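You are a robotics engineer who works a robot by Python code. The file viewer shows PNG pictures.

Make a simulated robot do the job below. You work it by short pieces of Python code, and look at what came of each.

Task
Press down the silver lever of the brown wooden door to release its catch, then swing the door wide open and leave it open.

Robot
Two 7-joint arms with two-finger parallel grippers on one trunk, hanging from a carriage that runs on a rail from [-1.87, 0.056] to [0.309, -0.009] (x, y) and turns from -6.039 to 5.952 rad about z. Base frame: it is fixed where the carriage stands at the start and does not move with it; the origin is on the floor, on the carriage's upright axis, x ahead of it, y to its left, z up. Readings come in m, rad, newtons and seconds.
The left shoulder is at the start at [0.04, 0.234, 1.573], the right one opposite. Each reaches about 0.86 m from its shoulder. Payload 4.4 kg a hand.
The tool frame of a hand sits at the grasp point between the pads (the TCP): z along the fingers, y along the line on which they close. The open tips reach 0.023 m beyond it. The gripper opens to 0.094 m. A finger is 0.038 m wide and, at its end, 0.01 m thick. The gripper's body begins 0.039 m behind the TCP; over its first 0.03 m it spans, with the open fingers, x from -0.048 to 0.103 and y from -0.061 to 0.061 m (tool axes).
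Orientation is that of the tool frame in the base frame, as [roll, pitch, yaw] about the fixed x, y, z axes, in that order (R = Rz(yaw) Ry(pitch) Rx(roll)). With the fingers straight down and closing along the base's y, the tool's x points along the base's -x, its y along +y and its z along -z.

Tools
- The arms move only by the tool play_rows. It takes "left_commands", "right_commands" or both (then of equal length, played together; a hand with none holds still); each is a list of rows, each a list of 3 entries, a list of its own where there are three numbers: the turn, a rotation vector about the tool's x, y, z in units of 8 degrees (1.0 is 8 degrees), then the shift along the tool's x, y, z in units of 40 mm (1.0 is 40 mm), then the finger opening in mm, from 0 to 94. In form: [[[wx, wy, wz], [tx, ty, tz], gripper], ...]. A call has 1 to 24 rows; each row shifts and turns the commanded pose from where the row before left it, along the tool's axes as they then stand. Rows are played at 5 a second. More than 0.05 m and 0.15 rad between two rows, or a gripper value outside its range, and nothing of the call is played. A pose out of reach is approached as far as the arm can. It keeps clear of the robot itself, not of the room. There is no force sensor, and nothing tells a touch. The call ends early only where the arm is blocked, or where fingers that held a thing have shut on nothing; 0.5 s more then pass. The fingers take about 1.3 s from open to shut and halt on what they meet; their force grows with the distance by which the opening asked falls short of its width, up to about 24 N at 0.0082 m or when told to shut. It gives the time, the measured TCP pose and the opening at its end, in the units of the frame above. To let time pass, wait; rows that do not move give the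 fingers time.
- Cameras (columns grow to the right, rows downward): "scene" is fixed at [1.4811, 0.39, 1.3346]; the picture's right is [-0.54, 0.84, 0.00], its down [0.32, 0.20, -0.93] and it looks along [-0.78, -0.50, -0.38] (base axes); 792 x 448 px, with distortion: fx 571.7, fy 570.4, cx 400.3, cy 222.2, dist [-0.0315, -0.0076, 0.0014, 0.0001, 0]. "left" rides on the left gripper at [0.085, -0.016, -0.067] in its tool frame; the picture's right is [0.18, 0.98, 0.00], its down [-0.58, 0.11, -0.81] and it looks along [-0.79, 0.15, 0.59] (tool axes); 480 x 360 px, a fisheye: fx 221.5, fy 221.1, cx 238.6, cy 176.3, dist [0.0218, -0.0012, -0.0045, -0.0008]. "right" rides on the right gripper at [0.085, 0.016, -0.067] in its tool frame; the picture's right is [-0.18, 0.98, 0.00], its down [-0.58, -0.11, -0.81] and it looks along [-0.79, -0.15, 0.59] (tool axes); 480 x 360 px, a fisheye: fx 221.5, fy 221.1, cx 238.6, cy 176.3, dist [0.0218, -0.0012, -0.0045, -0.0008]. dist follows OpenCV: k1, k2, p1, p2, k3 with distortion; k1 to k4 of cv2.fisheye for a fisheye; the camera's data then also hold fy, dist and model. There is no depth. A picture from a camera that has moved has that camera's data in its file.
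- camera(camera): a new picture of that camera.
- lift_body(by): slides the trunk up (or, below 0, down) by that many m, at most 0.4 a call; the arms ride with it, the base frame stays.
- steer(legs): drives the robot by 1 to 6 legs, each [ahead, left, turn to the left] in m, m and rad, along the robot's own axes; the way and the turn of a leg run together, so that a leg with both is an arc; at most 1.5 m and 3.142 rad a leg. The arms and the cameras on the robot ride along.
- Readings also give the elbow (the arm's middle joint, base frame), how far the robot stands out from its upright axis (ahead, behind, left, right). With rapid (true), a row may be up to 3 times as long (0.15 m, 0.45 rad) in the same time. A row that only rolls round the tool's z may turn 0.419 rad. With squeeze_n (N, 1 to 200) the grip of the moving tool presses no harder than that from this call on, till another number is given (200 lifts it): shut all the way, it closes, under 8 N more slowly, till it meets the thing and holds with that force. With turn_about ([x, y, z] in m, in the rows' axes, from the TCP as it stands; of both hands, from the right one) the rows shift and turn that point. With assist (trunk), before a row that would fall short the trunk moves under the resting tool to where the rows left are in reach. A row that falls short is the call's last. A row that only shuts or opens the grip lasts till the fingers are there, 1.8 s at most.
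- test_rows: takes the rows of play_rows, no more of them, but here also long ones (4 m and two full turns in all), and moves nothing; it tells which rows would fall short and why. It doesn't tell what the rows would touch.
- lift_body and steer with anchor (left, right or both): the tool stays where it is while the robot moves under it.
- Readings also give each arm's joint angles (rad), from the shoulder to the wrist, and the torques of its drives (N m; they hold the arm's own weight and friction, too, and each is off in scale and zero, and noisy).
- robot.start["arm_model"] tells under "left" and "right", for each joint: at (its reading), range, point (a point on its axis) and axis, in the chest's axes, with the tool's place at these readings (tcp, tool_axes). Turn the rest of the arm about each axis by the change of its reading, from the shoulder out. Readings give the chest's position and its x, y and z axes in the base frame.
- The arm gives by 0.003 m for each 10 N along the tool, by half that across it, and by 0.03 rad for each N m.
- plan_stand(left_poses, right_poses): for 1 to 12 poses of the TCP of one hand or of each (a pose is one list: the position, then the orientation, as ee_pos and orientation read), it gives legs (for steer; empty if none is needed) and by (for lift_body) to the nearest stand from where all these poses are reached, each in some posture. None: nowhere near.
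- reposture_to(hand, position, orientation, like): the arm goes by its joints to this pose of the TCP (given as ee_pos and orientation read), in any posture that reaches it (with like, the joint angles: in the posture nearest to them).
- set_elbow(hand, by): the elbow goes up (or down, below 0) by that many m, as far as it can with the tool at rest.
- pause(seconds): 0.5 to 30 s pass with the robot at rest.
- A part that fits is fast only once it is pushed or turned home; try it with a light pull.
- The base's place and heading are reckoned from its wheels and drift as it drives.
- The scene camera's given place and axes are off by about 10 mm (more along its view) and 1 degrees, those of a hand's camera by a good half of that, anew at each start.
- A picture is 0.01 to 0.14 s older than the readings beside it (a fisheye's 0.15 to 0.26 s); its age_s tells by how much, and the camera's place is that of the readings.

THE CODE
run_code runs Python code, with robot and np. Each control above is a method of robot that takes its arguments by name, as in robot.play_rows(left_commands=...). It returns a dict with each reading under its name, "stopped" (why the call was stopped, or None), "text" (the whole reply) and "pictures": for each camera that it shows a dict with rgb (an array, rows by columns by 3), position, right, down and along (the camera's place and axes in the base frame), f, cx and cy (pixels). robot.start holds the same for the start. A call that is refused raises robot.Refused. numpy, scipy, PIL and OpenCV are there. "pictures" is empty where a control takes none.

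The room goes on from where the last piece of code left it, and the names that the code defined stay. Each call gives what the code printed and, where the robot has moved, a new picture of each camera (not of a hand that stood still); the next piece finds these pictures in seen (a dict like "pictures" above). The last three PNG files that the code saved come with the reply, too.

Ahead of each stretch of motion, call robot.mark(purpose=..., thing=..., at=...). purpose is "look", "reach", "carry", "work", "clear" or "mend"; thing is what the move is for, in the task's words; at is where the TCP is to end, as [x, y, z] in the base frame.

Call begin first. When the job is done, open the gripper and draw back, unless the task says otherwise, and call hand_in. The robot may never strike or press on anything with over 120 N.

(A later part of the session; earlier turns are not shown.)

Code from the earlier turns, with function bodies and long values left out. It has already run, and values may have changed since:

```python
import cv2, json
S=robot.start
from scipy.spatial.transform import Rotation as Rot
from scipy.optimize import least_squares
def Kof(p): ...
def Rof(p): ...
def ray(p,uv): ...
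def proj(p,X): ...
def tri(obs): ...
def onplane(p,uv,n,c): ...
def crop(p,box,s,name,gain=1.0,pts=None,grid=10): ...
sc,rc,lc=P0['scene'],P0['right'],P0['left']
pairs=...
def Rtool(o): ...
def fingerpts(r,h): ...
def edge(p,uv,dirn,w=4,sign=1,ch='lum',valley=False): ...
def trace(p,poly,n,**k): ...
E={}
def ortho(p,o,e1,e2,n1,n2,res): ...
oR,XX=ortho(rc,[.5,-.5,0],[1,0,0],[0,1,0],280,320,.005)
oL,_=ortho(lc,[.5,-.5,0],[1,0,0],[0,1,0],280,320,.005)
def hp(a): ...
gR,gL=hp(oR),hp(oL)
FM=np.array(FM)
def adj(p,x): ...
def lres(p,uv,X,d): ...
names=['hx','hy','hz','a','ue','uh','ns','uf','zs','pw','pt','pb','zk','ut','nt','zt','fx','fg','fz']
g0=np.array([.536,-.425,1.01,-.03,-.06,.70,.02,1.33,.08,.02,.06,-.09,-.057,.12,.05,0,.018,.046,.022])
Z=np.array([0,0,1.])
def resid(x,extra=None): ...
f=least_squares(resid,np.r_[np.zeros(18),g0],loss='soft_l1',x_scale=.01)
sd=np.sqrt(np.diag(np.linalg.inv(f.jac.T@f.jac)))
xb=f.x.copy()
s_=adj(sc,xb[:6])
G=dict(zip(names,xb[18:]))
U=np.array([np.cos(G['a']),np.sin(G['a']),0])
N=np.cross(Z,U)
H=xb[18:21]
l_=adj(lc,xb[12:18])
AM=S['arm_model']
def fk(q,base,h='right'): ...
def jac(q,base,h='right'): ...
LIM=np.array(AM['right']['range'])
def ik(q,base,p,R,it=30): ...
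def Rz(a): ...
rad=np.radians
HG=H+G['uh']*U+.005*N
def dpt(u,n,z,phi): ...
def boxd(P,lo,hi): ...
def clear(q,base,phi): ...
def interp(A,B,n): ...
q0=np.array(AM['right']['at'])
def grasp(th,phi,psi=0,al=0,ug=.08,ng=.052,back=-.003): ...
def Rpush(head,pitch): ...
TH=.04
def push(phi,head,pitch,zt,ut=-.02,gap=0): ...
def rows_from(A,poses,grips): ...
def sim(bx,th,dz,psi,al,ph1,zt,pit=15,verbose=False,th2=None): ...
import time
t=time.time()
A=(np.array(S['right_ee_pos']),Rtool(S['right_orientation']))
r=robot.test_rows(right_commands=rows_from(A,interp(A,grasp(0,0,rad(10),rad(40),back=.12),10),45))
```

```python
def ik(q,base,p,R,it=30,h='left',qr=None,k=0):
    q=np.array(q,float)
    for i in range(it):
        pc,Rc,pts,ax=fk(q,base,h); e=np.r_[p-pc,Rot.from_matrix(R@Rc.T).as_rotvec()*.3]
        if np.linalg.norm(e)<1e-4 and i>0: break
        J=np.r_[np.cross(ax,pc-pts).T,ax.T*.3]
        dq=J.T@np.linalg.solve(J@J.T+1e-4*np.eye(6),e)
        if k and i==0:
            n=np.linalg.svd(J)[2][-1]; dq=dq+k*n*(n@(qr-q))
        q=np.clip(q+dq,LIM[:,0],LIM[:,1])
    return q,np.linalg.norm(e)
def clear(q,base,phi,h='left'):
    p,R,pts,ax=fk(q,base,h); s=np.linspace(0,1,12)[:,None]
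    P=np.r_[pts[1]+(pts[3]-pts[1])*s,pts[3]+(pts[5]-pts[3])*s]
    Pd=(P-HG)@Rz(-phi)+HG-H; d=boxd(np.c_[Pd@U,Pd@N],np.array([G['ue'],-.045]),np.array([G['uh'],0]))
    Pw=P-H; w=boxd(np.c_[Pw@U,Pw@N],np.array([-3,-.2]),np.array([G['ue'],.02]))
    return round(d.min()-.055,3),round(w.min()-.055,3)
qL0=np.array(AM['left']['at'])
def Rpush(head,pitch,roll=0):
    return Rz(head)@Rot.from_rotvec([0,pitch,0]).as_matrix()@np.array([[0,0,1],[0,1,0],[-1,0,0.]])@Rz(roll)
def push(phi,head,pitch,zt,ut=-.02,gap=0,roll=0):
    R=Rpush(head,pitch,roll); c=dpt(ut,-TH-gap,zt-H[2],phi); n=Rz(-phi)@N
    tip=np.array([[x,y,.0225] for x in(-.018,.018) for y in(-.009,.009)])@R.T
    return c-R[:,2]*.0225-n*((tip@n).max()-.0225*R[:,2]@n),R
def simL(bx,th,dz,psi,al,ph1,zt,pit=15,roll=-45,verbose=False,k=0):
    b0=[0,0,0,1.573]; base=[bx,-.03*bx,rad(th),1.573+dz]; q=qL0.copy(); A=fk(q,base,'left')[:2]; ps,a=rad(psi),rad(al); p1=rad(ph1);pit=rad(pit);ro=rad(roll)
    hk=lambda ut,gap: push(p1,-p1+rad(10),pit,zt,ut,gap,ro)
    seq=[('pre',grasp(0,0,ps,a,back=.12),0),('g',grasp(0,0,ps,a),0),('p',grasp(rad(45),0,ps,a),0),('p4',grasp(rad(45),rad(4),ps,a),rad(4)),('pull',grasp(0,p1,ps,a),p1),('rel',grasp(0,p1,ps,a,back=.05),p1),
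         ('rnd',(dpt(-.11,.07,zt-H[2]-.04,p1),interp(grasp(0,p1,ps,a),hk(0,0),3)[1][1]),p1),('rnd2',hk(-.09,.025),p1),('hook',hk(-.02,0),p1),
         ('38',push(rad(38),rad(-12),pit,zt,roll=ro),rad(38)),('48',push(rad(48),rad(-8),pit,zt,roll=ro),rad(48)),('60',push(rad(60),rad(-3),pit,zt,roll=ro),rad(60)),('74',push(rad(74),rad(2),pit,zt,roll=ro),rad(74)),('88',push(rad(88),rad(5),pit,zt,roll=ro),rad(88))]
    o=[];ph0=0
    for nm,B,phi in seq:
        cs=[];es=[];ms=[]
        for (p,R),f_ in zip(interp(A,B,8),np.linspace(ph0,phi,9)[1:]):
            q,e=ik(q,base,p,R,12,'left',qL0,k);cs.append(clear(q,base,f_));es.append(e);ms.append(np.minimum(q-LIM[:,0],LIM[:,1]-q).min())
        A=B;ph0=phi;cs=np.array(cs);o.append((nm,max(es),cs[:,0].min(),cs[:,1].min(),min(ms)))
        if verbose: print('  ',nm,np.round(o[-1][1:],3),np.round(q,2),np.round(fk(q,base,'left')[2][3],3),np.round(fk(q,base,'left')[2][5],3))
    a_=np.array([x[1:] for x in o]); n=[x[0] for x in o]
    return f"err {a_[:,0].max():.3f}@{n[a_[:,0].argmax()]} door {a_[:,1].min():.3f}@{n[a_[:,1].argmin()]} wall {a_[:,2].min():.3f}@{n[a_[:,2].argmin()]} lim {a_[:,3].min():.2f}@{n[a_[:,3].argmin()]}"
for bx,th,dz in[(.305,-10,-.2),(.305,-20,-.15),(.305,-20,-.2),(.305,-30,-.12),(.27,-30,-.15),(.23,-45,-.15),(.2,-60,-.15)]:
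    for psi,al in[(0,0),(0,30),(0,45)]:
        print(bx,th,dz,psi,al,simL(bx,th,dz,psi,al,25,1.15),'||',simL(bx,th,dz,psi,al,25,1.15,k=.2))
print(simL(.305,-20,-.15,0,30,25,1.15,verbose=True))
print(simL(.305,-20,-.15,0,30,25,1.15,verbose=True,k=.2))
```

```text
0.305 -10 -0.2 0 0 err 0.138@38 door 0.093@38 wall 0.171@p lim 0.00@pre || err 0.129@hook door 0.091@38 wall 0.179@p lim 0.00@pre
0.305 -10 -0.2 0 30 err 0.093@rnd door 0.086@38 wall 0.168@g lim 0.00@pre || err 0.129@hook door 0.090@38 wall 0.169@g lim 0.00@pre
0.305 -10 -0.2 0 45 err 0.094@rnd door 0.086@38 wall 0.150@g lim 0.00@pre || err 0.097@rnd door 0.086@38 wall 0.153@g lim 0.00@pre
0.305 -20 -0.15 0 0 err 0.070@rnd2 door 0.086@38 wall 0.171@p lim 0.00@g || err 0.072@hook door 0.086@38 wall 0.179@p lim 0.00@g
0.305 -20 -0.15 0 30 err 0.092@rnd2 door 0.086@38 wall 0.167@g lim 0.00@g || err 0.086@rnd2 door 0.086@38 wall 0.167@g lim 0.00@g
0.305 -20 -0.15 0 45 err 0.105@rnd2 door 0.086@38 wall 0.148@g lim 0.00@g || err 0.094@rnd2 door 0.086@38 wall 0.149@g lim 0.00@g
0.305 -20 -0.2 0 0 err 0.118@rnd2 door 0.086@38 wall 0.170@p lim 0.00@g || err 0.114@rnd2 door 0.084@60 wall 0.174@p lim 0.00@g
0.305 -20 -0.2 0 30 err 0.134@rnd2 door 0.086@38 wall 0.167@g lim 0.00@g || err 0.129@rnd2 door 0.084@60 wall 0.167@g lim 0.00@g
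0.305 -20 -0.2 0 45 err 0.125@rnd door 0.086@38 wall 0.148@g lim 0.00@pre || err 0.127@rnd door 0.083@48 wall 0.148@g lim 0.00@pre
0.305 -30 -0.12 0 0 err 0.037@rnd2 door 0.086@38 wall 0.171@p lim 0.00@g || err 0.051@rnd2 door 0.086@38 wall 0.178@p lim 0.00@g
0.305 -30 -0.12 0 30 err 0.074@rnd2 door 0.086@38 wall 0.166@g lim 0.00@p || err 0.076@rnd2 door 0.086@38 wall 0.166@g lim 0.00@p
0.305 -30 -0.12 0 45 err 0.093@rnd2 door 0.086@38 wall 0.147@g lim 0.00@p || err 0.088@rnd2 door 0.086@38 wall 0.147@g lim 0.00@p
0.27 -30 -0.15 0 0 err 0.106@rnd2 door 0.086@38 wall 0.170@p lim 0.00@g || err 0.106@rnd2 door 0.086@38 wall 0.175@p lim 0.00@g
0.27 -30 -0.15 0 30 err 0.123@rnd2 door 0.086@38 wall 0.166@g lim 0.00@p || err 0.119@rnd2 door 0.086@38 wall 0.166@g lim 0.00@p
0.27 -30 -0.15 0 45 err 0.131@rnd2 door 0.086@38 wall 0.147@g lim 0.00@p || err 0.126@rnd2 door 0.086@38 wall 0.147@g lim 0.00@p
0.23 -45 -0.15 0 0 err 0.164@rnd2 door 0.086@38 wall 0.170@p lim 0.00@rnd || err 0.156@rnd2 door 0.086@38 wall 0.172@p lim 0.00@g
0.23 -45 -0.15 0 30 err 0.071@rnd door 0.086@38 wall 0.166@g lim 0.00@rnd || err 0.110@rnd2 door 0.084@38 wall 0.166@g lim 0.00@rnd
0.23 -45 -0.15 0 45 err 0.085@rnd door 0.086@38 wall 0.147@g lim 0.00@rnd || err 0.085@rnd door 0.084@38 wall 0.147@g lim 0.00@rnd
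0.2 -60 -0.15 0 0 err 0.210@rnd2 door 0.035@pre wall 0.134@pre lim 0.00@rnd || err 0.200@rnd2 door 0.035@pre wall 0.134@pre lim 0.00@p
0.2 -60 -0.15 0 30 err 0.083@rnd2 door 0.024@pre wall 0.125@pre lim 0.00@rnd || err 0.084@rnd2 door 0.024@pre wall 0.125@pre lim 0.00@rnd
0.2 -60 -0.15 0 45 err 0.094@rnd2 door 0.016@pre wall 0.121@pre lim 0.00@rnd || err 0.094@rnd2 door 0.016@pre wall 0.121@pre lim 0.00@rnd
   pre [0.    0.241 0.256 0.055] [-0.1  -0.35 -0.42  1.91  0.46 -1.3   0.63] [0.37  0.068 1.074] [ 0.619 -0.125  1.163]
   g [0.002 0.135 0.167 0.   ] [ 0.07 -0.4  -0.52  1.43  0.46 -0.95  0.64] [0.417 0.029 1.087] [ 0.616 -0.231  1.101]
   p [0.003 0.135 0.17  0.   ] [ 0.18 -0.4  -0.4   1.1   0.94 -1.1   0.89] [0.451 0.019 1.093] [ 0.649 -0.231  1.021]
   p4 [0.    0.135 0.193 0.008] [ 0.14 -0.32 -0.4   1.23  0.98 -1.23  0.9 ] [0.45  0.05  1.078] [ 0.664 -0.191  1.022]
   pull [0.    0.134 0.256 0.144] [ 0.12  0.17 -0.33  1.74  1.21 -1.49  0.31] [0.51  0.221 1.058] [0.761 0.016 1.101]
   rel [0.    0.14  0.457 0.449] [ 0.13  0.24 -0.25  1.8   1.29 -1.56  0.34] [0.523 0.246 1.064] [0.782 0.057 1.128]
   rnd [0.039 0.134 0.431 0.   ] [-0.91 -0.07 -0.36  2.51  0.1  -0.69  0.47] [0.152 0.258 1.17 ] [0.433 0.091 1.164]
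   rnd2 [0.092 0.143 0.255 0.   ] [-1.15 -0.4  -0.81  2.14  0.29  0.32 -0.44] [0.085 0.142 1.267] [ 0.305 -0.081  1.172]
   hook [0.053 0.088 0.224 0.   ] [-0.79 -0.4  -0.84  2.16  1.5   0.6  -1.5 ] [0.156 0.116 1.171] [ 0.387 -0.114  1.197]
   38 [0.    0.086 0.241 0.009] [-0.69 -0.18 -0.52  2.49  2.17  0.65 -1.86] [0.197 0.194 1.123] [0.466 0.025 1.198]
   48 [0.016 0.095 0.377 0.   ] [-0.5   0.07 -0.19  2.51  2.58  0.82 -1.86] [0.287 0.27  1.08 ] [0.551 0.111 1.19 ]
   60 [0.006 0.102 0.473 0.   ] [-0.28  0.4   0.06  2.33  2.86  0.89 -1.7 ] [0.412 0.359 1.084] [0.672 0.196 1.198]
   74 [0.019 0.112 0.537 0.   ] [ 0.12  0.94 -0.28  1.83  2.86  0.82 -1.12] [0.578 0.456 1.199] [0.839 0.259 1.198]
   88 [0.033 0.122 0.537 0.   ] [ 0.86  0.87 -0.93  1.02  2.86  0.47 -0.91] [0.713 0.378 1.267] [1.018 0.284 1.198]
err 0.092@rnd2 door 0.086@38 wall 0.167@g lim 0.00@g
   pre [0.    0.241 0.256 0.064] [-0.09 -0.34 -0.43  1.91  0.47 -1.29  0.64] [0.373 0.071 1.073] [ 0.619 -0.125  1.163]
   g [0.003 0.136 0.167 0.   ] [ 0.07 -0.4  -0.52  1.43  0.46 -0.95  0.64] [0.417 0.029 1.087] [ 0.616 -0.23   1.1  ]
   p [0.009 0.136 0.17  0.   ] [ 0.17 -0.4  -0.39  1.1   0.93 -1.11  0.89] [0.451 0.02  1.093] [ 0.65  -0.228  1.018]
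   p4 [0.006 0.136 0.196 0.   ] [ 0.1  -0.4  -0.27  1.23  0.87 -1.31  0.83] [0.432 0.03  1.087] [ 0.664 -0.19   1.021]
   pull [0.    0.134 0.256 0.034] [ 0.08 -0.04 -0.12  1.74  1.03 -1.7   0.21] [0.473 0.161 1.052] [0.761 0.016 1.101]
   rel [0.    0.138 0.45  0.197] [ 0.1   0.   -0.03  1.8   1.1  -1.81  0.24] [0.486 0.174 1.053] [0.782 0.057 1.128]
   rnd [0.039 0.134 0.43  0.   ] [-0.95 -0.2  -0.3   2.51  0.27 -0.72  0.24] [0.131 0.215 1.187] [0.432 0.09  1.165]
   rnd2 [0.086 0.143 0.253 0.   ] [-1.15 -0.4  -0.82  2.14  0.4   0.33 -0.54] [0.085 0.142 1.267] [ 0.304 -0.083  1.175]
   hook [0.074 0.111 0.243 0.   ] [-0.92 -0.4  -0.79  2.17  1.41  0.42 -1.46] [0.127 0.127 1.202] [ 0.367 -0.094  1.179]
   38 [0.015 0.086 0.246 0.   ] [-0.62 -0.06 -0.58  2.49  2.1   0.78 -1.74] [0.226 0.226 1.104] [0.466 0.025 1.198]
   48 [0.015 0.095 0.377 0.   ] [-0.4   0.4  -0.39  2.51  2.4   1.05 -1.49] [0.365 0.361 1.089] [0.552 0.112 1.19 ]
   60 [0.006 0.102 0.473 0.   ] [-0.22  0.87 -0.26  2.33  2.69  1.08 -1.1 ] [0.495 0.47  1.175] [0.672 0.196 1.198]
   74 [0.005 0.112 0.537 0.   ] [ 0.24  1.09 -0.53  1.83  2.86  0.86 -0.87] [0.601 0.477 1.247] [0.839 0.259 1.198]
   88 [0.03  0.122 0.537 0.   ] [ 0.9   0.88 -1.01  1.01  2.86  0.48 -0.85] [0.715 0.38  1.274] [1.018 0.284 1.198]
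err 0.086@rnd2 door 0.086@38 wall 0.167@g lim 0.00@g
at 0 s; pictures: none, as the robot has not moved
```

```python
def simL(bx,th,dz,psi,al,ph1,verbose=False,k=0):
    base=[bx,-.03*bx,rad(th),1.573+dz]; q=qL0.copy(); A=fk(q,base,'left')[:2]; ps,a=rad(psi),rad(al); p1=rad(ph1)
    seq=[('pre',grasp(0,0,ps,a,back=.12),0),('g',grasp(0,0,ps,a),0),('p',grasp(rad(50),0,ps,a),0),('p4',grasp(rad(50),rad(4),ps,a),rad(4))]
    seq+=[(str(d),grasp(0,rad(d),ps,a),rad(d)) for d in(14,25,35,ph1)]+[('rel',grasp(0,p1,ps,a,back=.06),p1)]
    o=[];ph0=0
    for nm,B,phi in seq:
        cs=[];es=[];ms=[]
        for (p,R),f_ in zip(interp(A,B,8),np.linspace(ph0,phi,9)[1:]):
            q,e=ik(q,base,p,R,12,'left',qL0,k);cs.append(clear(q,base,f_));es.append(e);ms.append(np.minimum(q-LIM[:,0],LIM[:,1]-q).min())
        A=B;ph0=phi;cs=np.array(cs);o.append((nm,max(es),cs[:,0].min(),cs[:,1].min(),min(ms)))
        if verbose: print('  ',nm,np.round(o[-1][1:],3),np.round(q,2),np.round(fk(q,base,'left')[2][3],3),np.round(fk(q,base,'left')[2][5],3))
    a_=np.array([x[1:] for x in o]); n=[x[0] for x in o]
    return f"err {a_[:,0].max():.3f}@{n[a_[:,0].argmax()]} door {a_[:,1].min():.3f}@{n[a_[:,1].argmin()]} lim "+' '.join(f'{x:.2f}' for x in a_[:,3])
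for bx,th,dz in[(.305,-30,-.15),(.305,-40,-.15),(.305,-40,-.1),(.305,-50,-.1),(.305,-50,-.15),(.305,-60,0)]:
    for psi,al in[(0,0),(10,15),(10,30),(10,45),(10,58)]:
        print(bx,th,dz,psi,al,simL(bx,th,dz,psi,al,42),'||',simL(bx,th,dz,psi,al,42,k=.2))
print(simL(.305,-40,-.15,10,35,42,verbose=True))
print(simL(.305,-40,-.15,10,35,42,verbose=True,k=.2))
print('floor seen by left cam',onplane(l_,[(240,1),(330,1),(415,2),(470,75)],Z,0))
```

```text
0.305 -30 -0.15 0 0 err 0.003@rel door 0.082@42 lim 0.09 0.00 0.00 0.01 0.13 0.40 0.31 0.07 0.00 || err 0.011@rel door 0.066@42 lim 0.08 0.00 0.00 0.00 0.00 0.13 0.00 0.00 0.00
0.305 -30 -0.15 10 15 err 0.002@p door 0.101@42 lim 0.12 0.00 0.00 0.01 0.12 0.45 0.57 0.36 0.26 || err 0.003@p door 0.042@42 lim 0.12 0.00 0.00 0.00 0.01 0.22 0.17 0.00 0.00
0.305 -30 -0.15 10 30 err 0.001@p door 0.097@42 lim 0.10 0.00 0.00 0.01 0.11 0.43 0.57 0.40 0.32 || err 0.003@p door 0.044@42 lim 0.10 0.00 0.00 0.00 0.02 0.28 0.25 0.05 0.00
0.305 -30 -0.15 10 45 err 0.001@p door 0.086@42 lim 0.10 0.04 0.00 0.01 0.11 0.43 0.51 0.42 0.34 || err 0.003@p door 0.047@42 lim 0.09 0.01 0.00 0.00 0.02 0.31 0.29 0.14 0.00
0.305 -30 -0.15 10 58 err 0.002@p door 0.072@42 lim 0.07 0.05 0.00 0.01 0.11 0.44 0.47 0.43 0.35 || err 0.005@p door 0.043@42 lim 0.06 0.03 0.00 0.00 0.03 0.33 0.30 0.21 0.06
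0.305 -40 -0.15 0 0 err 0.001@rel door 0.086@42 lim 0.14 0.01 0.00 0.01 0.12 0.39 0.32 0.09 0.00 || err 0.006@rel door 0.066@42 lim 0.12 0.00 0.00 0.00 0.00 0.15 0.00 0.00 0.00
0.305 -40 -0.15 10 15 err 0.001@p door 0.105@42 lim 0.16 0.04 0.00 0.01 0.12 0.44 0.60 0.39 0.29 || err 0.002@p door 0.042@42 lim 0.15 0.04 0.00 0.00 0.01 0.24 0.18 0.00 0.00
0.305 -40 -0.15 10 30 err 0.000@p door 0.100@42 lim 0.13 0.05 0.00 0.01 0.11 0.41 0.50 0.43 0.35 || err 0.001@p door 0.043@42 lim 0.12 0.01 0.00 0.00 0.02 0.30 0.26 0.04 0.00
0.305 -40 -0.15 10 45 err 0.000@rel door 0.090@42 lim 0.15 0.10 0.03 0.04 0.13 0.40 0.41 0.47 0.39 || err 0.001@p door 0.045@42 lim 0.13 0.06 0.00 0.00 0.05 0.33 0.31 0.13 0.00
0.305 -40 -0.15 10 58 err 0.000@rel door 0.074@42 lim 0.14 0.13 0.04 0.04 0.13 0.35 0.36 0.46 0.38 || err 0.001@p door 0.042@42 lim 0.12 0.10 0.00 0.00 0.08 0.35 0.32 0.20 0.03
0.305 -40 -0.1 0 0 err 0.004@rel door 0.073@42 lim 0.16 0.03 0.00 0.01 0.11 0.36 0.28 0.05 0.00 || err 0.013@rel door 0.060@42 lim 0.12 0.00 0.00 0.00 0.00 0.13 0.00 0.00 0.00
0.305 -40 -0.1 10 15 err 0.000@rel door 0.094@42 lim 0.21 0.10 0.01 0.01 0.11 0.39 0.56 0.36 0.26 || err 0.002@p door 0.034@42 lim 0.20 0.08 0.00 0.00 0.01 0.21 0.21 0.00 0.00
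0.305 -40 -0.1 10 30 err 0.000@rel door 0.098@42 lim 0.16 0.07 0.04 0.05 0.14 0.42 0.64 0.49 0.41 || err 0.001@p door 0.042@42 lim 0.14 0.03 0.00 0.00 0.03 0.29 0.33 0.11 0.00
0.305 -40 -0.1 10 45 err 0.000@rel door 0.092@42 lim 0.16 0.10 0.07 0.08 0.17 0.45 0.54 0.59 0.52 || err 0.000@rel door 0.046@42 lim 0.14 0.06 0.00 0.01 0.07 0.34 0.43 0.24 0.08
0.305 -40 -0.1 10 58 err 0.000@p4 door 0.076@42 lim 0.16 0.13 0.07 0.08 0.16 0.46 0.49 0.59 0.55 || err 0.000@rel door 0.042@42 lim 0.14 0.10 0.02 0.03 0.10 0.38 0.46 0.33 0.16
0.305 -50 -0.1 0 0 err 0.002@rel door 0.061@rel lim 0.21 0.10 0.06 0.07 0.16 0.40 0.34 0.11 0.00 || err 0.009@rel door 0.060@42 lim 0.15 0.00 0.00 0.00 0.00 0.13 0.00 0.00 0.00
0.305 -50 -0.1 10 15 err 0.000@rel door 0.082@42 lim 0.26 0.16 0.07 0.08 0.18 0.44 0.66 0.44 0.34 || err 0.001@p door 0.032@42 lim 0.23 0.13 0.00 0.00 0.01 0.20 0.21 0.00 0.00
0.305 -50 -0.1 10 30 err 0.000@rel door 0.082@42 lim 0.18 0.11 0.11 0.12 0.21 0.48 0.57 0.61 0.52 || err 0.000@rel door 0.037@42 lim 0.15 0.05 0.00 0.00 0.05 0.29 0.33 0.10 0.00
0.305 -50 -0.1 10 45 err 0.000@p4 door 0.082@42 lim 0.20 0.16 0.15 0.15 0.24 0.45 0.46 0.61 0.60 || err 0.000@rel door 0.041@42 lim 0.17 0.09 0.05 0.05 0.11 0.34 0.44 0.23 0.06
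0.305 -50 -0.1 10 58 err 0.000@p4 door 0.080@g lim 0.21 0.21 0.15 0.16 0.24 0.39 0.40 0.51 0.56 || err 0.000@p4 door 0.038@42 lim 0.19 0.15 0.08 0.09 0.15 0.39 0.40 0.33 0.14
0.305 -50 -0.15 0 0 err 0.001@p door 0.074@rel lim 0.19 0.08 0.00 0.01 0.11 0.37 0.33 0.11 0.00 || err 0.005@rel door 0.065@42 lim 0.15 0.00 0.00 0.00 0.00 0.15 0.00 0.00 0.00
0.305 -50 -0.15 10 15 err 0.000@p door 0.082@42 lim 0.19 0.09 0.00 0.01 0.11 0.42 0.54 0.42 0.32 || err 0.001@p door 0.040@42 lim 0.17 0.06 0.00 0.00 0.02 0.23 0.18 0.00 0.00
0.305 -50 -0.15 10 30 err 0.000@rel door 0.082@42 lim 0.16 0.09 0.05 0.06 0.15 0.39 0.42 0.53 0.44 || err 0.001@p door 0.037@42 lim 0.13 0.03 0.00 0.00 0.03 0.29 0.27 0.03 0.00
0.305 -50 -0.15 10 45 err 0.000@rel door 0.082@42 lim 0.19 0.16 0.10 0.11 0.19 0.31 0.33 0.48 0.52 || err 0.000@rel door 0.039@42 lim 0.16 0.10 0.01 0.01 0.07 0.31 0.32 0.12 0.00
0.305 -50 -0.15 10 58 err 0.000@p4 door 0.080@g lim 0.20 0.20 0.11 0.12 0.20 0.26 0.27 0.39 0.48 || err 0.000@rel door 0.036@42 lim 0.17 0.15 0.04 0.05 0.12 0.26 0.27 0.19 0.00
0.305 -60 0 0 0 err 0.039@rel door -0.055@rel lim 0.25 0.18 0.18 0.20 0.28 0.46 0.33 0.06 0.00 || err 0.046@rel door -0.041@rel lim 0.16 0.00 0.00 0.02 0.03 0.15 0.00 0.00 0.00
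0.305 -60 0 10 15 err 0.000@rel door -0.019@42 lim 0.37 0.62 0.64 0.75 0.89 0.96 0.99 0.72 0.55 || err 0.000@rel door -0.002@42 lim 0.36 0.53 0.55 0.71 0.84 0.96 1.02 0.75 0.59
0.305 -60 0 10 30 err 0.000@rel door 0.025@pre lim 0.26 0.23 0.25 0.35 0.43 0.64 0.60 0.60 0.56 || err 0.000@p4 door 0.025@pre lim 0.22 0.16 0.15 0.13 0.13 0.25 0.38 0.24 0.13
0.305 -60 0 10 45 err 0.000@p4 door 0.018@pre lim 0.23 0.21 0.23 0.32 0.40 0.59 0.54 0.53 0.40 || err 0.000@rel door 0.018@pre lim 0.18 0.10 0.11 0.17 0.20 0.34 0.52 0.43 0.27
0.305 -60 0 10 58 err 0.000@p4 door 0.011@pre lim 0.26 0.25 0.26 0.31 0.37 0.56 0.53 0.49 0.30 || err 0.000@rel door 0.011@pre lim 0.23 0.17 0.18 0.21 0.25 0.37 0.58 0.59 0.41
   pre [0.    0.175 0.221 0.138] [-0.23 -0.26 -0.36  2.18  0.12 -1.17  0.92] [0.375 0.097 1.067] [ 0.569 -0.14   1.181]
   g [0.    0.125 0.142 0.062] [-0.04 -0.34 -0.33  1.72  0.11 -0.91  0.91] [0.411 0.033 1.072] [ 0.587 -0.24   1.112]
   p [0.    0.125 0.146 0.003] [ 0.04 -0.4  -0.08  1.46  0.63 -1.2   1.1 ] [0.425 0.004 1.08 ] [ 0.637 -0.242  1.04 ]
   p4 [0.    0.125 0.179 0.012] [-0.02 -0.33 -0.08  1.57  0.7  -1.32  1.07] [0.426 0.035 1.069] [ 0.653 -0.2    1.04 ]
   14 [0.    0.125 0.225 0.105] [-0.19 -0.03 -0.18  2.04  0.62 -1.16  0.61] [0.444 0.156 1.05 ] [ 0.655 -0.086  1.112]
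   25 [0.    0.125 0.323 0.405] [-0.23  0.25  0.    2.06  1.07 -1.28  0.42] [0.506 0.25  1.063] [0.733 0.02  1.112]
   35 [0.    0.123 0.453 0.466] [-0.22  0.46  0.16  1.91  1.42 -1.43  0.16] [0.563 0.304 1.092] [0.82  0.102 1.112]
   42 [0.    0.096 0.486 0.434] [-0.16  0.59  0.21  1.71  1.58 -1.57 -0.04] [0.609 0.32  1.114] [0.889 0.15  1.112]
   rel [0.    0.101 0.486 0.356] [-0.18  0.67  0.31  1.69  1.67 -1.65 -0.04] [0.625 0.343 1.135] [0.916 0.194 1.147]
err 0.000@rel door 0.096@42 lim 0.14 0.06 0.00 0.01 0.11 0.41 0.47 0.43 0.36
   pre [0.    0.175 0.221 0.123] [-0.24 -0.28 -0.35  2.18  0.12 -1.17  0.89] [0.37  0.094 1.069] [ 0.569 -0.14   1.181]
   g [0.    0.125 0.142 0.025] [-0.06 -0.38 -0.3   1.72  0.11 -0.91  0.85] [0.4   0.026 1.077] [ 0.587 -0.24   1.112]
   p [0.001 0.125 0.146 0.   ] [ 0.04 -0.4  -0.08  1.46  0.63 -1.2   1.09] [0.424 0.003 1.081] [ 0.638 -0.241  1.039]
   p4 [0.    0.125 0.18  0.   ] [-0.02 -0.4   0.    1.57  0.65 -1.37  1.  ] [0.412 0.018 1.077] [ 0.653 -0.2    1.04 ]
   14 [0.    0.125 0.225 0.028] [-0.2  -0.13 -0.1   2.04  0.6  -1.23  0.52] [0.419 0.133 1.054] [ 0.655 -0.086  1.112]
   25 [0.    0.125 0.323 0.307] [-0.22  0.09  0.12  2.06  1.01 -1.43  0.32] [0.471 0.207 1.053] [0.733 0.02  1.112]
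   35 [0.    0.092 0.453 0.285] [-0.15  0.2   0.36  1.91  1.24 -1.72  0.09] [0.523 0.228 1.058] [0.82  0.102 1.112]
   42 [0.    0.045 0.486 0.075] [-0.04  0.29  0.48  1.71  1.29 -1.93 -0.09] [0.574 0.228 1.067] [0.889 0.15  1.112]
   rel [0.    0.048 0.486 0.   ] [-0.02  0.39  0.56  1.69  1.39 -2.01 -0.06] [0.601 0.253 1.082] [0.916 0.194 1.147]
err 0.001@p door 0.045@42 lim 0.12 0.03 0.00 0.00 0.03 0.31 0.29 0.07 0.00
floor seen by left cam [[0.6241 0.2356 0.    ]
 [0.4973 0.6712 0.    ]
 [0.2511 1.1653 0.    ]
 [0.4032 2.057  0.    ]]
at 0 s; pictures: none, as the robot has not moved
```

```python
from scipy.interpolate import CubicSpline
from scipy.spatial.transform import RotationSpline
def ease(n,a=.25):
    t=(np.arange(n*20)+.5)/(n*20); v=np.minimum(1,np.minimum(t,1-t)/a); s=np.cumsum(v); return (s/s[-1])[19::20]
def spline(keys,n,a=.25):
    P=np.array([k[0] for k in keys]); L=np.r_[0,np.cumsum(np.linalg.norm(np.diff(P,axis=0),axis=1))]; L/=L[-1]
    cs=CubicSpline(L,P,bc_type='natural'); rs=RotationSpline(L,Rot.from_matrix([k[1] for k in keys])) if len(keys)>2 else None
    rv=Rot.from_matrix(keys[0][1].T@keys[-1][1]).as_rotvec()
    return [(cs(s),keys[0][1]@Rot.from_rotvec(rv*s).as_matrix()) for s in ease(n,a)]
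def pose(r,h): return np.array(r[h+'_ee_pos']),Rtool(r[h+'_orientation'])
def mx(rows): return max(np.linalg.norm(r[0]) for r in rows)*rad(8),max(np.linalg.norm(r[1]) for r in rows)*.04
PSI,AL=rad(8),rad(40)
print(simL(.30,-47,0,8,40,42,verbose=True)); print(simL(.30,-47,0,8,40,42,k=.2))
BA=np.array([.30,-.009,rad(-47)])
pp,Rp=grasp(0,0,PSI,AL,back=.15)
Lrel=(Rz(-BA[2])@(pp-[BA[0],BA[1],0]),Rz(-BA[2])@Rp)
AL0,AR0=pose(S,'left'),pose(S,'right')
RR=Rpush(0,rad(75))
n=20
pathR=spline([AR0,(np.array([.41,-.215,.96]),RR),(np.array([.15,-.17,.765]),RR)],n)
pathL=spline([AL0,Lrel],n)
rowsR=rows_from(AR0,pathR,94); rowsL=rows_from(AL0,pathL,np.linspace(94,42,n+1)[1:]*0+42)
print(Lrel[0],mx(rowsR),mx(rowsL))
b0=[0,0,0,1.573]
for k in(0,.3):
    q=q0.copy();el=[]
    for p,R in pathR: q,e=ik(q,b0,p,R,20,'right',q0,k);el.append(fk(q,b0)[2][3])
    print(k,np.round(np.array(el)[:,1],3),np.round(q,2),el[-1])
    q=qL0.copy()
    for p,R in pathL: q,e=ik(q,b0,p,R,20,'left',qL0,k)
    print('  left',np.round(q,2),fk(q,b0,'left')[2][3])
print(robot.test_rows(left_commands=rowsL,right_commands=rowsR)['text'])
```

```text
pre [0.    0.116 0.211 0.213] [-0.27 -0.19 -0.21  1.86  0.24 -0.87  0.83] [0.397 0.118 1.211] [ 0.579 -0.154  1.201]
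   g [0.    0.118 0.139 0.151] [ 0.   -0.25 -0.19  1.33  0.25 -0.6   0.8 ] [0.448 0.032 1.212] [ 0.593 -0.248  1.123]
   p [0.    0.118 0.144 0.166] [ 0.21 -0.21 -0.07  0.84  1.03 -0.91  0.73] [ 0.515 -0.011  1.222] [ 0.649 -0.25   1.043]
   p4 [0.    0.118 0.183 0.204] [ 0.13 -0.14 -0.08  0.99  1.04 -1.03  0.74] [0.511 0.028 1.209] [ 0.664 -0.208  1.043]
   14 [0.    0.118 0.226 0.288] [-0.2   0.09 -0.18  1.64  0.76 -0.8   0.45] [0.487 0.173 1.201] [ 0.658 -0.095  1.123]
   25 [0.    0.117 0.317 0.528] [-0.28  0.37 -0.12  1.66  1.2  -0.9   0.16] [0.551 0.261 1.228] [0.734 0.011 1.123]
   35 [0.    0.099 0.446 0.802] [-0.28  0.55 -0.03  1.51  1.51 -1.09 -0.18] [0.603 0.297 1.258] [0.82  0.093 1.123]
   42 [0.    0.092 0.464 0.736] [-0.2   0.65  0.    1.3   1.64 -1.27 -0.41] [0.644 0.298 1.275] [0.887 0.141 1.123]
   rel [0.    0.097 0.464 0.669] [-0.27  0.74  0.09  1.35  1.72 -1.34 -0.4 ] [0.656 0.327 1.3  ] [0.914 0.181 1.163]
err 0.000@rel door 0.092@42 lim 0.21 0.15 0.17 0.20 0.29 0.53 0.80 0.74 0.67
err 0.000@p4 door 0.037@42 lim 0.19 0.10 0.10 0.12 0.15 0.34 0.52 0.35 0.21
[0.3798 0.0473 1.1173] (np.float64(0.01745362663526003), np.float64(0.04015292057388236)) (np.float64(0.08034825821138412), np.float64(0.014065837779677718))
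0 [-0.319 -0.316 -0.311 -0.305 -0.296 -0.287 -0.279 -0.271 -0.264 -0.258 -0.254 -0.249 -0.245 -0.241 -0.236 -0.231 -0.225 -0.22  -0.216 -0.214] [-0.31 -0.04 -0.15  0.9  -0.34 -0.35  0.42] [-0.0443 -0.2144  1.2074]
  left [-0.32 -0.18 -0.2   1.97  0.24 -0.92  0.83] [-0.0471  0.1624  1.2146]
0.3 [-0.319 -0.316 -0.311 -0.305 -0.296 -0.287 -0.279 -0.271 -0.265 -0.259 -0.255 -0.25  -0.246 -0.242 -0.236 -0.23  -0.222 -0.215 -0.21  -0.206] [-0.31 -0.07 -0.09  0.9  -0.32 -0.34  0.33] [-0.0451 -0.2059  1.2081]
  left [-0.33 -0.24 -0.15  1.97  0.26 -0.94  0.74] [-0.0493  0.141   1.2201]
every row is in reach
at 0 s; pictures: scene
```

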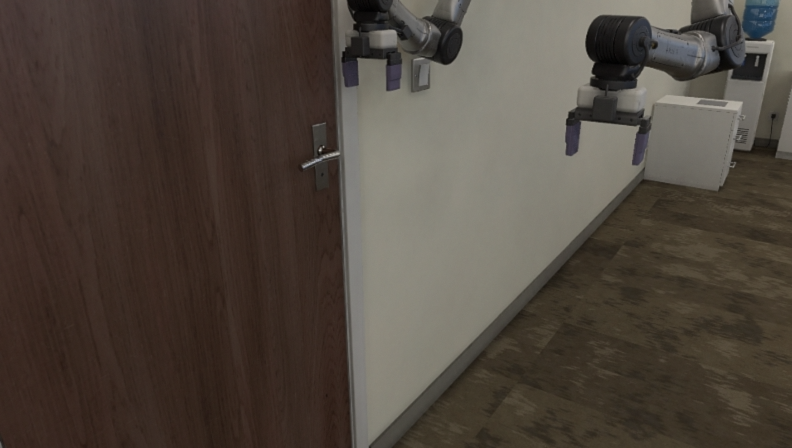

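```python
rowsR=rows_from(AR0,pathR,0)
robot.mark(purpose="reach",thing="silver lever of the brown wooden door",at=[float(v) for v in grasp(0,0,PSI,AL)[0]])
r1=robot.play_rows(left_commands=rowsL,right_commands=rowsR)
print(r1['text']); print(r1['stopped'])
cmdL,cmdR=pathL[-1],pathR[-1]
def dev(r,h,c):
    p,R=pose(r,h); return np.round((p-c[0])*1000,1),np.round(np.degrees(Rot.from_matrix(R@c[1].T).as_rotvec()),2)
print(dev(r1,'left',cmdL),dev(r1,'right',cmdR))
```

```text
time_s: 4.5
left_ee_pos: [0.3801, 0.047, 1.1173]
left_orientation: [-2.266, 0.088, -2.254]
left_finger_gap: 0.0415
left_joint angles: [-0.318, -0.178, -0.197, 1.974, 0.248, -0.93, 0.822]
left_joint torques: [3.13, -3.3, 0.28, 7.62, 0.08, 0.61, 0.09]
left_elbow: [-0.0466, 0.1605, 1.216]
right_ee_pos: [0.1504, -0.1708, 0.7642]
right_orientation: [3.137, 0.266, 3.14]
right_finger_gap: 0.0002
right_joint angles: [-0.309, -0.04, -0.147, 0.895, -0.325, -0.347, 0.408]
right_joint torques: [-0.94, -3.17, -0.79, 3.5, -0.11, 0.0, 0.13]
right_elbow: [-0.0442, -0.2157, 1.2079]
left joints allow a turn about the tool's z of: [6.283, 0.0]
right joints allow a turn about the tool's z of: [0.873, -5.585]
trunk travel left (down, up): [-0.71, 0.06]
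robot x, y, heading: [0.0007, 0.0025, -0.004]
stands out: [0.42, 0.119, 0.301, 0.294]
chest position: [-0.0001, -0.0, 1.573]
chest axes: [[1.0, 0.0, -0.0001], [0.0, 1.0, -0.0002], [0.0001, 0.0002, 1.0]]
None
(array([ 0.3, -0.3, -0. ]), array([-0.  ,  0.14, -0.32])) (array([ 0.4, -0.8, -0.8]), array([ 0.25, -0.24, -0.02]))
at 4 s; pictures: scene, right, left
```

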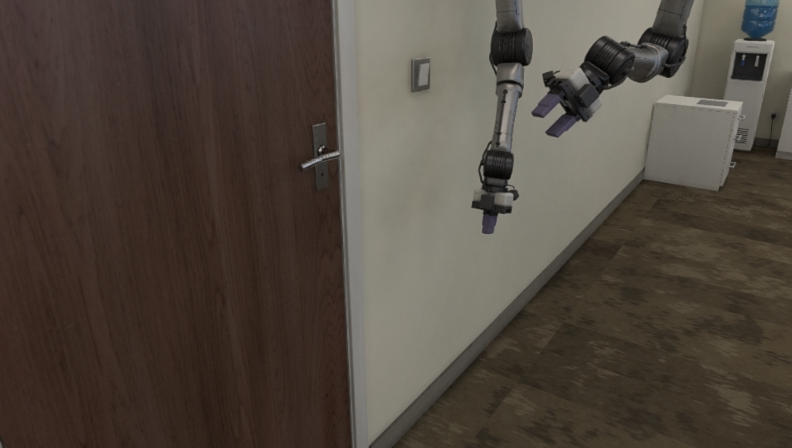

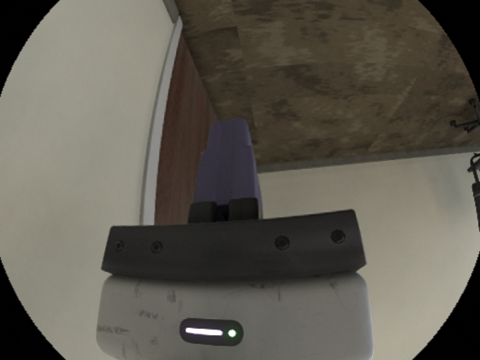

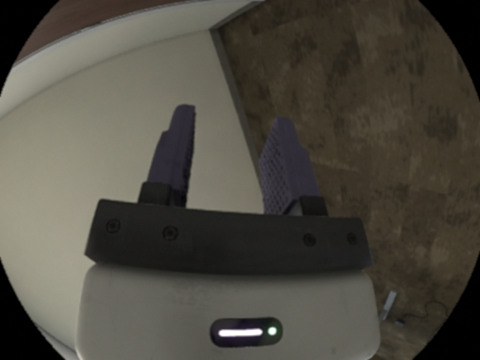

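```python
P1=dict(seen)
t_=float(BA[2]); d_=.298/(np.sin(t_/2)/(t_/2)); leg=[float(d_*np.cos(-t_/2-.03)),float(d_*np.sin(-t_/2-.03)),t_]
robot.mark(purpose="reach",thing="silver lever of the brown wooden door",at=[float(v) for v in grasp(0,0,PSI,AL)[0]])
r2=robot.steer(legs=[leg]); print(leg); print(r2['text'],r2['stopped'])
print(dev(r2,'left',(pp,Rp)))
```

```text
[0.2846389196473533, 0.11373869932137126, -0.8203047484373349]
time_s: 8.0
left_ee_pos: [0.596, -0.2528, 1.1179]
left_orientation: [-2.266, 0.087, -3.07]
left_finger_gap: 0.0415
left_joint angles: [-0.311, -0.141, -0.227, 1.974, 0.239, -0.922, 0.874]
left_joint torques: [2.78, -2.91, 0.45, 7.63, 0.1, 0.69, 0.11]
left_elbow: [0.3993, 0.1416, 1.2121]
right_ee_pos: [0.2782, -0.2342, 0.7643]
right_orientation: [3.135, 0.266, 2.323]
right_finger_gap: 0.0002
right_joint angles: [-0.309, -0.04, -0.148, 0.897, -0.323, -0.349, 0.408]
right_joint torques: [-1.27, -2.99, -0.93, 3.67, -0.12, -0.12, 0.07]
right_elbow: [0.1144, -0.1239, 1.2072]
trunk travel left (down, up): [-0.71, 0.06]
robot x, y, heading: [0.3008, -0.0108, -0.813]
stands out: [0.42, 0.119, 0.299, 0.294]
chest position: [0.3002, -0.0091, 1.573]
chest axes: [[0.6855, -0.728, 0.0], [0.728, 0.6855, 0.0001], [-0.0001, 0.0, 1.0]] None
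(array([2.4, 1.7, 0.6]), array([ 0.1 ,  0.16, -0.08]))
at 8 s; pictures: scene, right, left
```

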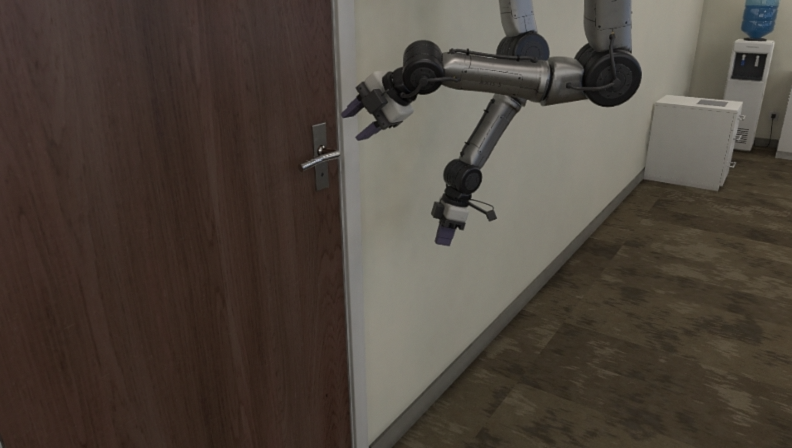

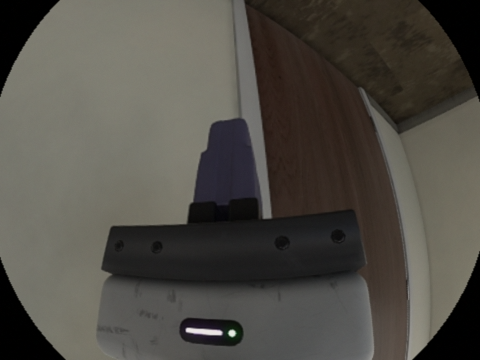

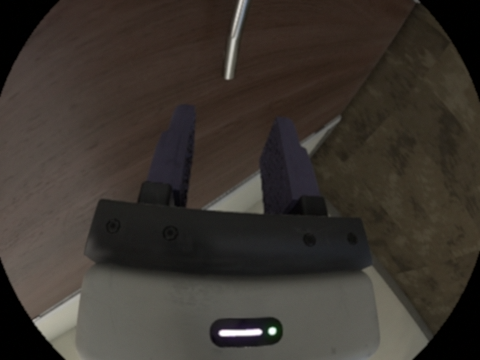

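```python
P2=dict(seen)
def cal(p,n): return adj(p,{'scene':xb[:6],'right':xb[6:12],'left':xb[12:18]}[n])
bar=np.array([H+u*U+.052*N for u in(.02,.04,.06,.08,.10)]+[H+G['ut']*U+G['nt']*N+G['zt']*Z])
edges=np.array([dpt(u,0,z-H[2],0) for u in(G['ue'],G['uh']) for z in np.arange(0.008,1.6,.1)]+[dpt(u,0,.008-H[2],0) for u in np.arange(0,.7,.1)])
l2=cal(P2['left'],'left'); s2=cal(P2['scene'],'scene'); rr2=cal(P2['right'],'right')
crop(l2,(160,0,320,170),7,'a.png',1.5,proj(l2,np.r_[bar,fingerpts(r2,'left')]))
crop(s2,(280,70,420,200),8,'b.png',1.5,proj(s2,np.r_[bar,fingerpts(r2,'left')]))
crop(rr2,(200,0,480,360),3,'c.png',1.5,proj(rr2,edges),20)
```

```text
at 8 s; pictures: a.png, b.png, c.png
```

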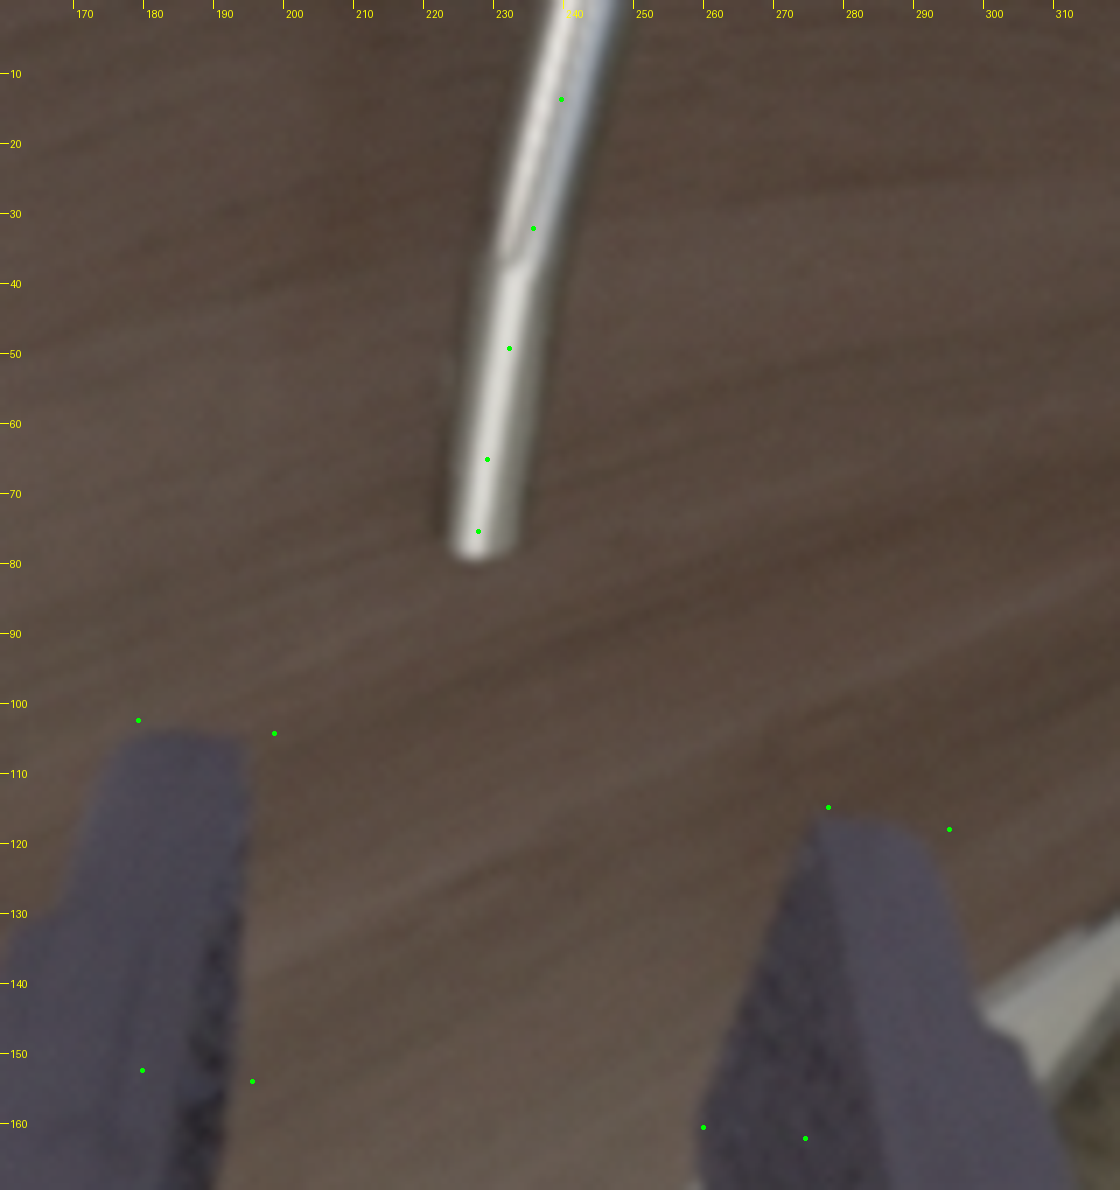

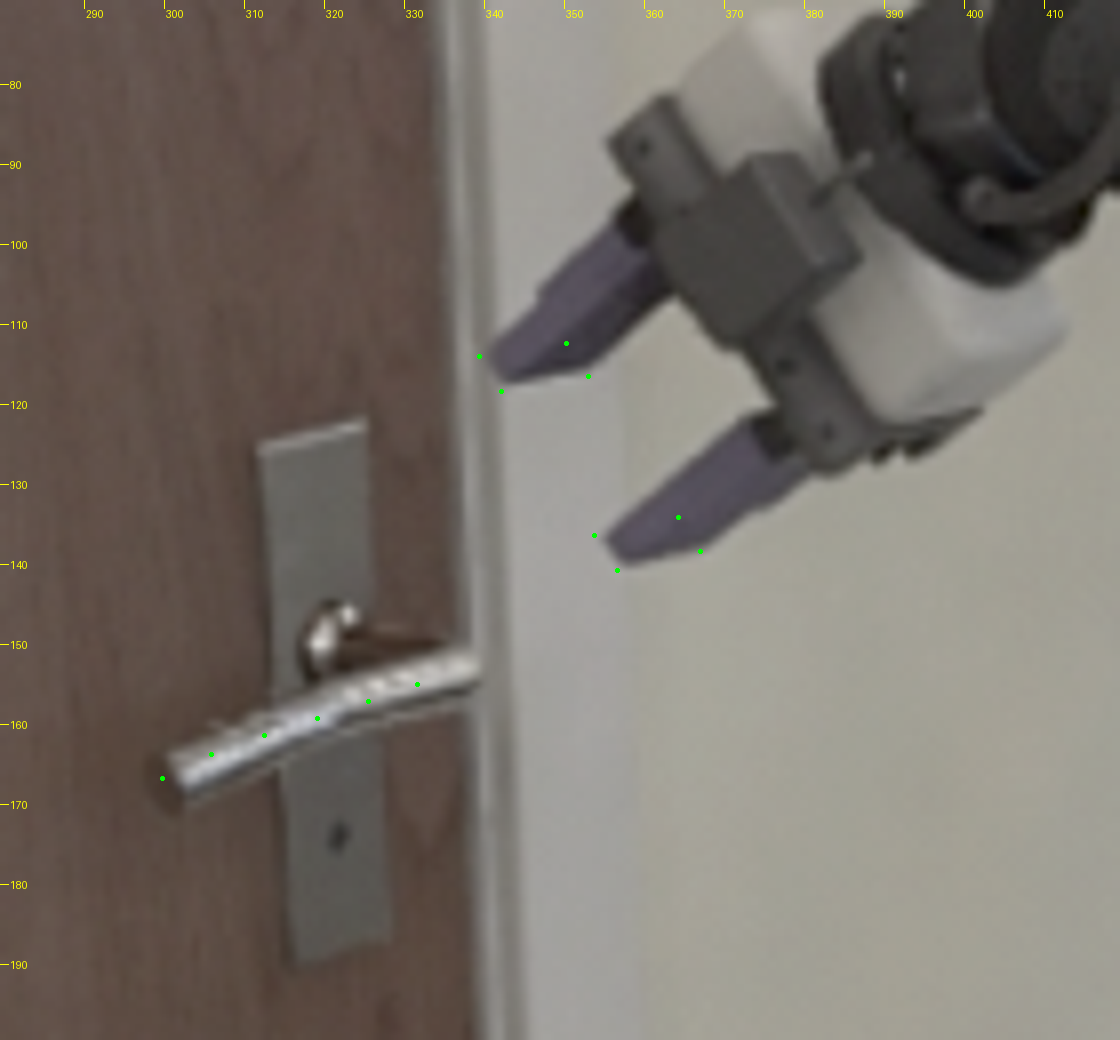

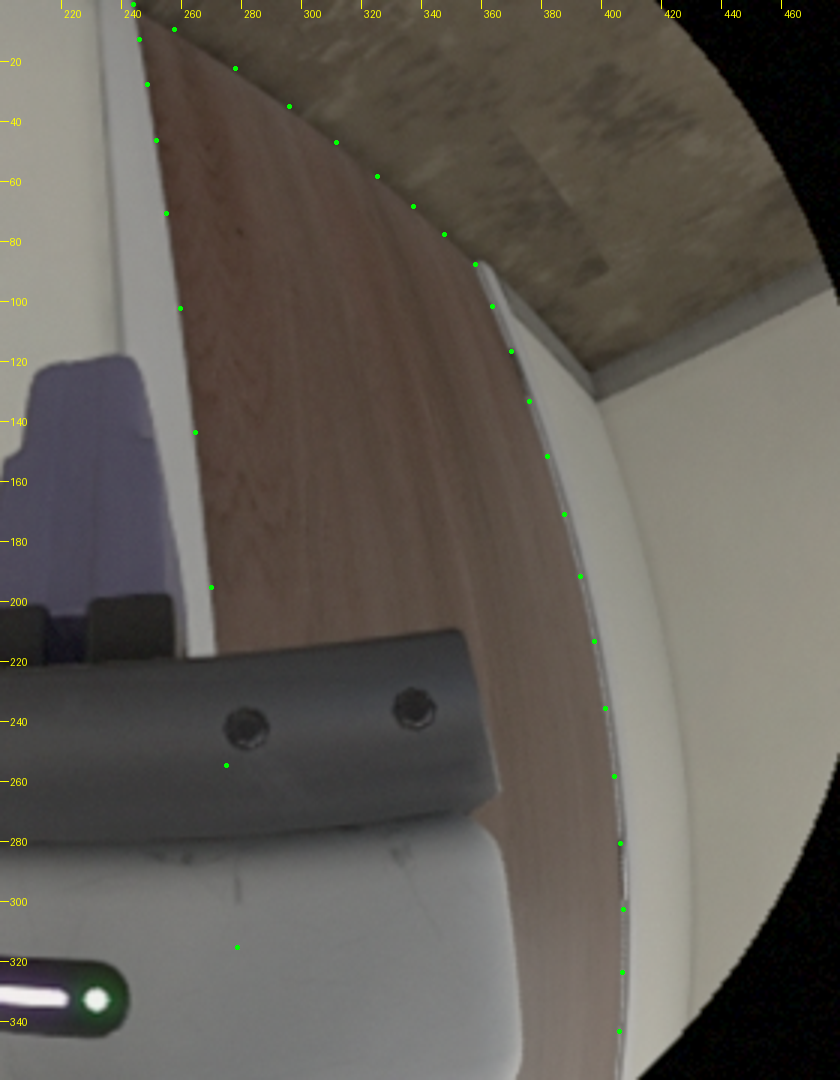

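```python
def cur_cmd(r,h): return pose(r,h)
A=pose(r2,'left'); Gp=grasp(0,0,PSI,AL)
path=spline([A,Gp],8,.35)
rows=rows_from(A,path,42)+[[[0,0,0],[0,0,0],42],[[0,0,0],[0,0,0],0]]
print(mx(rows))
robot.mark(purpose="reach",thing="silver lever of the brown wooden door",at=[float(v) for v in Gp[0]])
r3=robot.play_rows(left_commands=rows); print(r3['text'],r3['stopped'])
cmdL=Gp; print(dev(r3,'left',cmdL))
```

```text
(np.float64(0.0006654807270381942), np.float64(0.029694630404466307))
time_s: 11.1
left_ee_pos: [0.612, -0.3712, 1.0205]
left_orientation: [-2.274, 0.071, -3.056]
left_finger_gap: 0.0166
left_joint angles: [0.024, -0.173, -0.311, 1.332, 0.209, -0.592, 0.995]
left_joint torques: [9.61, -6.6, -0.07, 8.6, -0.4, 1.23, -0.61]
left_elbow: [0.4735, 0.0406, 1.2053]
right_ee_pos: [0.2783, -0.2339, 0.7643]
right_orientation: [3.135, 0.264, 2.323]
right_finger_gap: 0.0002
right_joint angles: [-0.311, -0.04, -0.148, 0.901, -0.323, -0.351, 0.408]
right_joint torques: [-1.79, -2.81, -1.01, 3.81, -0.06, -0.05, 0.11]
right_elbow: [0.1144, -0.1239, 1.2072]
left joints allow a turn about the tool's z of: [6.283, 0.0]
trunk travel left (down, up): [-0.71, 0.06]
robot x, y, heading: [0.3012, -0.0109, -0.813]
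stands out: [0.511, 0.12, 0.301, 0.294]
chest position: [0.3005, -0.0089, 1.5727]
chest axes: [[0.6853, -0.7282, -0.0003], [0.7282, 0.6853, 0.0002], [0.0001, -0.0003, 1.0]] None
(array([1.1, 0. , 0.6]), array([0.48, 1.11, 0.76]))
at 11 s; pictures: scene, left
```

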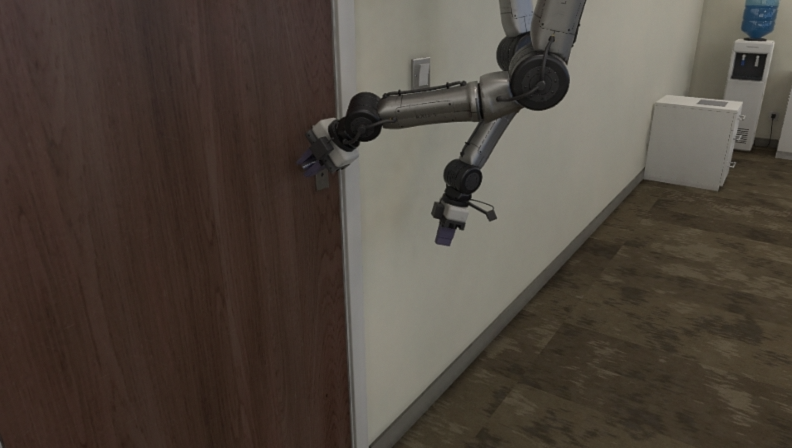

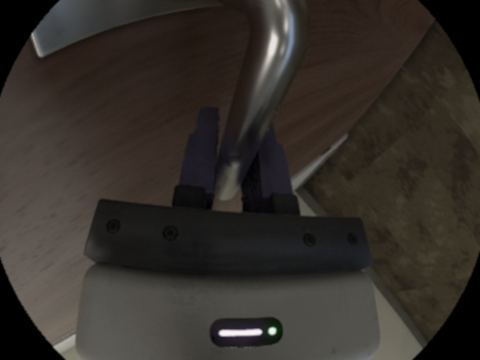

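```python
P3=dict(seen)
def gp(th,phi,w=1,back=-.003):
    p,R=grasp(rad(th),rad(phi),PSI,AL,back=back); return p,R@Rz(rad(-2*w))
def state(r,th,phi):
    p,R=pose(r,'left'); c=gp(th,phi); M=Rz(-rad(phi))@Rot.from_rotvec(N*rad(th)).as_matrix()
    d=(p-c[0])*1000; w=np.degrees(Rot.from_matrix(R@c[1].T).as_rotvec())
    B=np.stack([M@U,M@N,M@Z])
    print(f'th {th} phi {phi} give mm (radial,normal,up)',np.round(B@d,1),'deg',np.round(B@w,2),'gap',r['left_finger_gap'],'tau',r['left_joint torques'],r['stopped'])
    return B@d
s=ease(8,.3); path=[gp(32*x,0,x) for x in s]
rows=rows_from(cmdL,path,0); print(mx(rows))
robot.mark(purpose="work",thing="silver lever of the brown wooden door",at=[float(v) for v in path[-1][0]])
r4=robot.play_rows(left_commands=rows); cmdL=path[-1]
print(r4['text']); state(r4,32,0)
```

```text
(np.float64(0.10454048787040993), np.float64(0.008019224903210248))
time_s: 13.0
left_ee_pos: [0.6005, -0.3698, 0.9791]
left_orientation: [-2.333, -0.486, -3.032]
left_finger_gap: 0.0158
left_joint angles: [0.15, -0.113, -0.302, 1.07, 0.867, -0.717, 0.909]
left_joint torques: [9.53, -7.08, 0.86, 6.48, 0.5, -0.34, 0.31]
left_elbow: [0.5154, 0.0251, 1.2126]
right_ee_pos: [0.2799, -0.2345, 0.764]
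right_orientation: [3.135, 0.266, 2.323]
right_finger_gap: 0.0002
right_joint angles: [-0.311, -0.04, -0.148, 0.901, -0.323, -0.351, 0.408]
right_joint torques: [-1.12, -2.87, -0.75, 3.74, -0.11, -0.05, 0.09]
right_elbow: [0.1144, -0.1239, 1.2072]
left joints allow a turn about the tool's z of: [6.283, -0.349]
trunk travel left (down, up): [-0.71, 0.06]
robot x, y, heading: [0.3012, -0.0109, -0.813]
stands out: [0.504, 0.119, 0.298, 0.294]
chest position: [0.3006, -0.0089, 1.5733]
chest axes: [[0.6853, -0.7283, 0.0001], [0.7283, 0.6853, 0.0006], [-0.0005, -0.0004, 1.0]]
th 32 phi 0 give mm (radial,normal,up) [1.6 1.1 2.7] deg [-0.28 -0.32 -0.15] gap 0.0158 tau [9.53, -7.08, 0.86, 6.48, 0.5, -0.34, 0.31] None
at 13 s; pictures: scene, left
```

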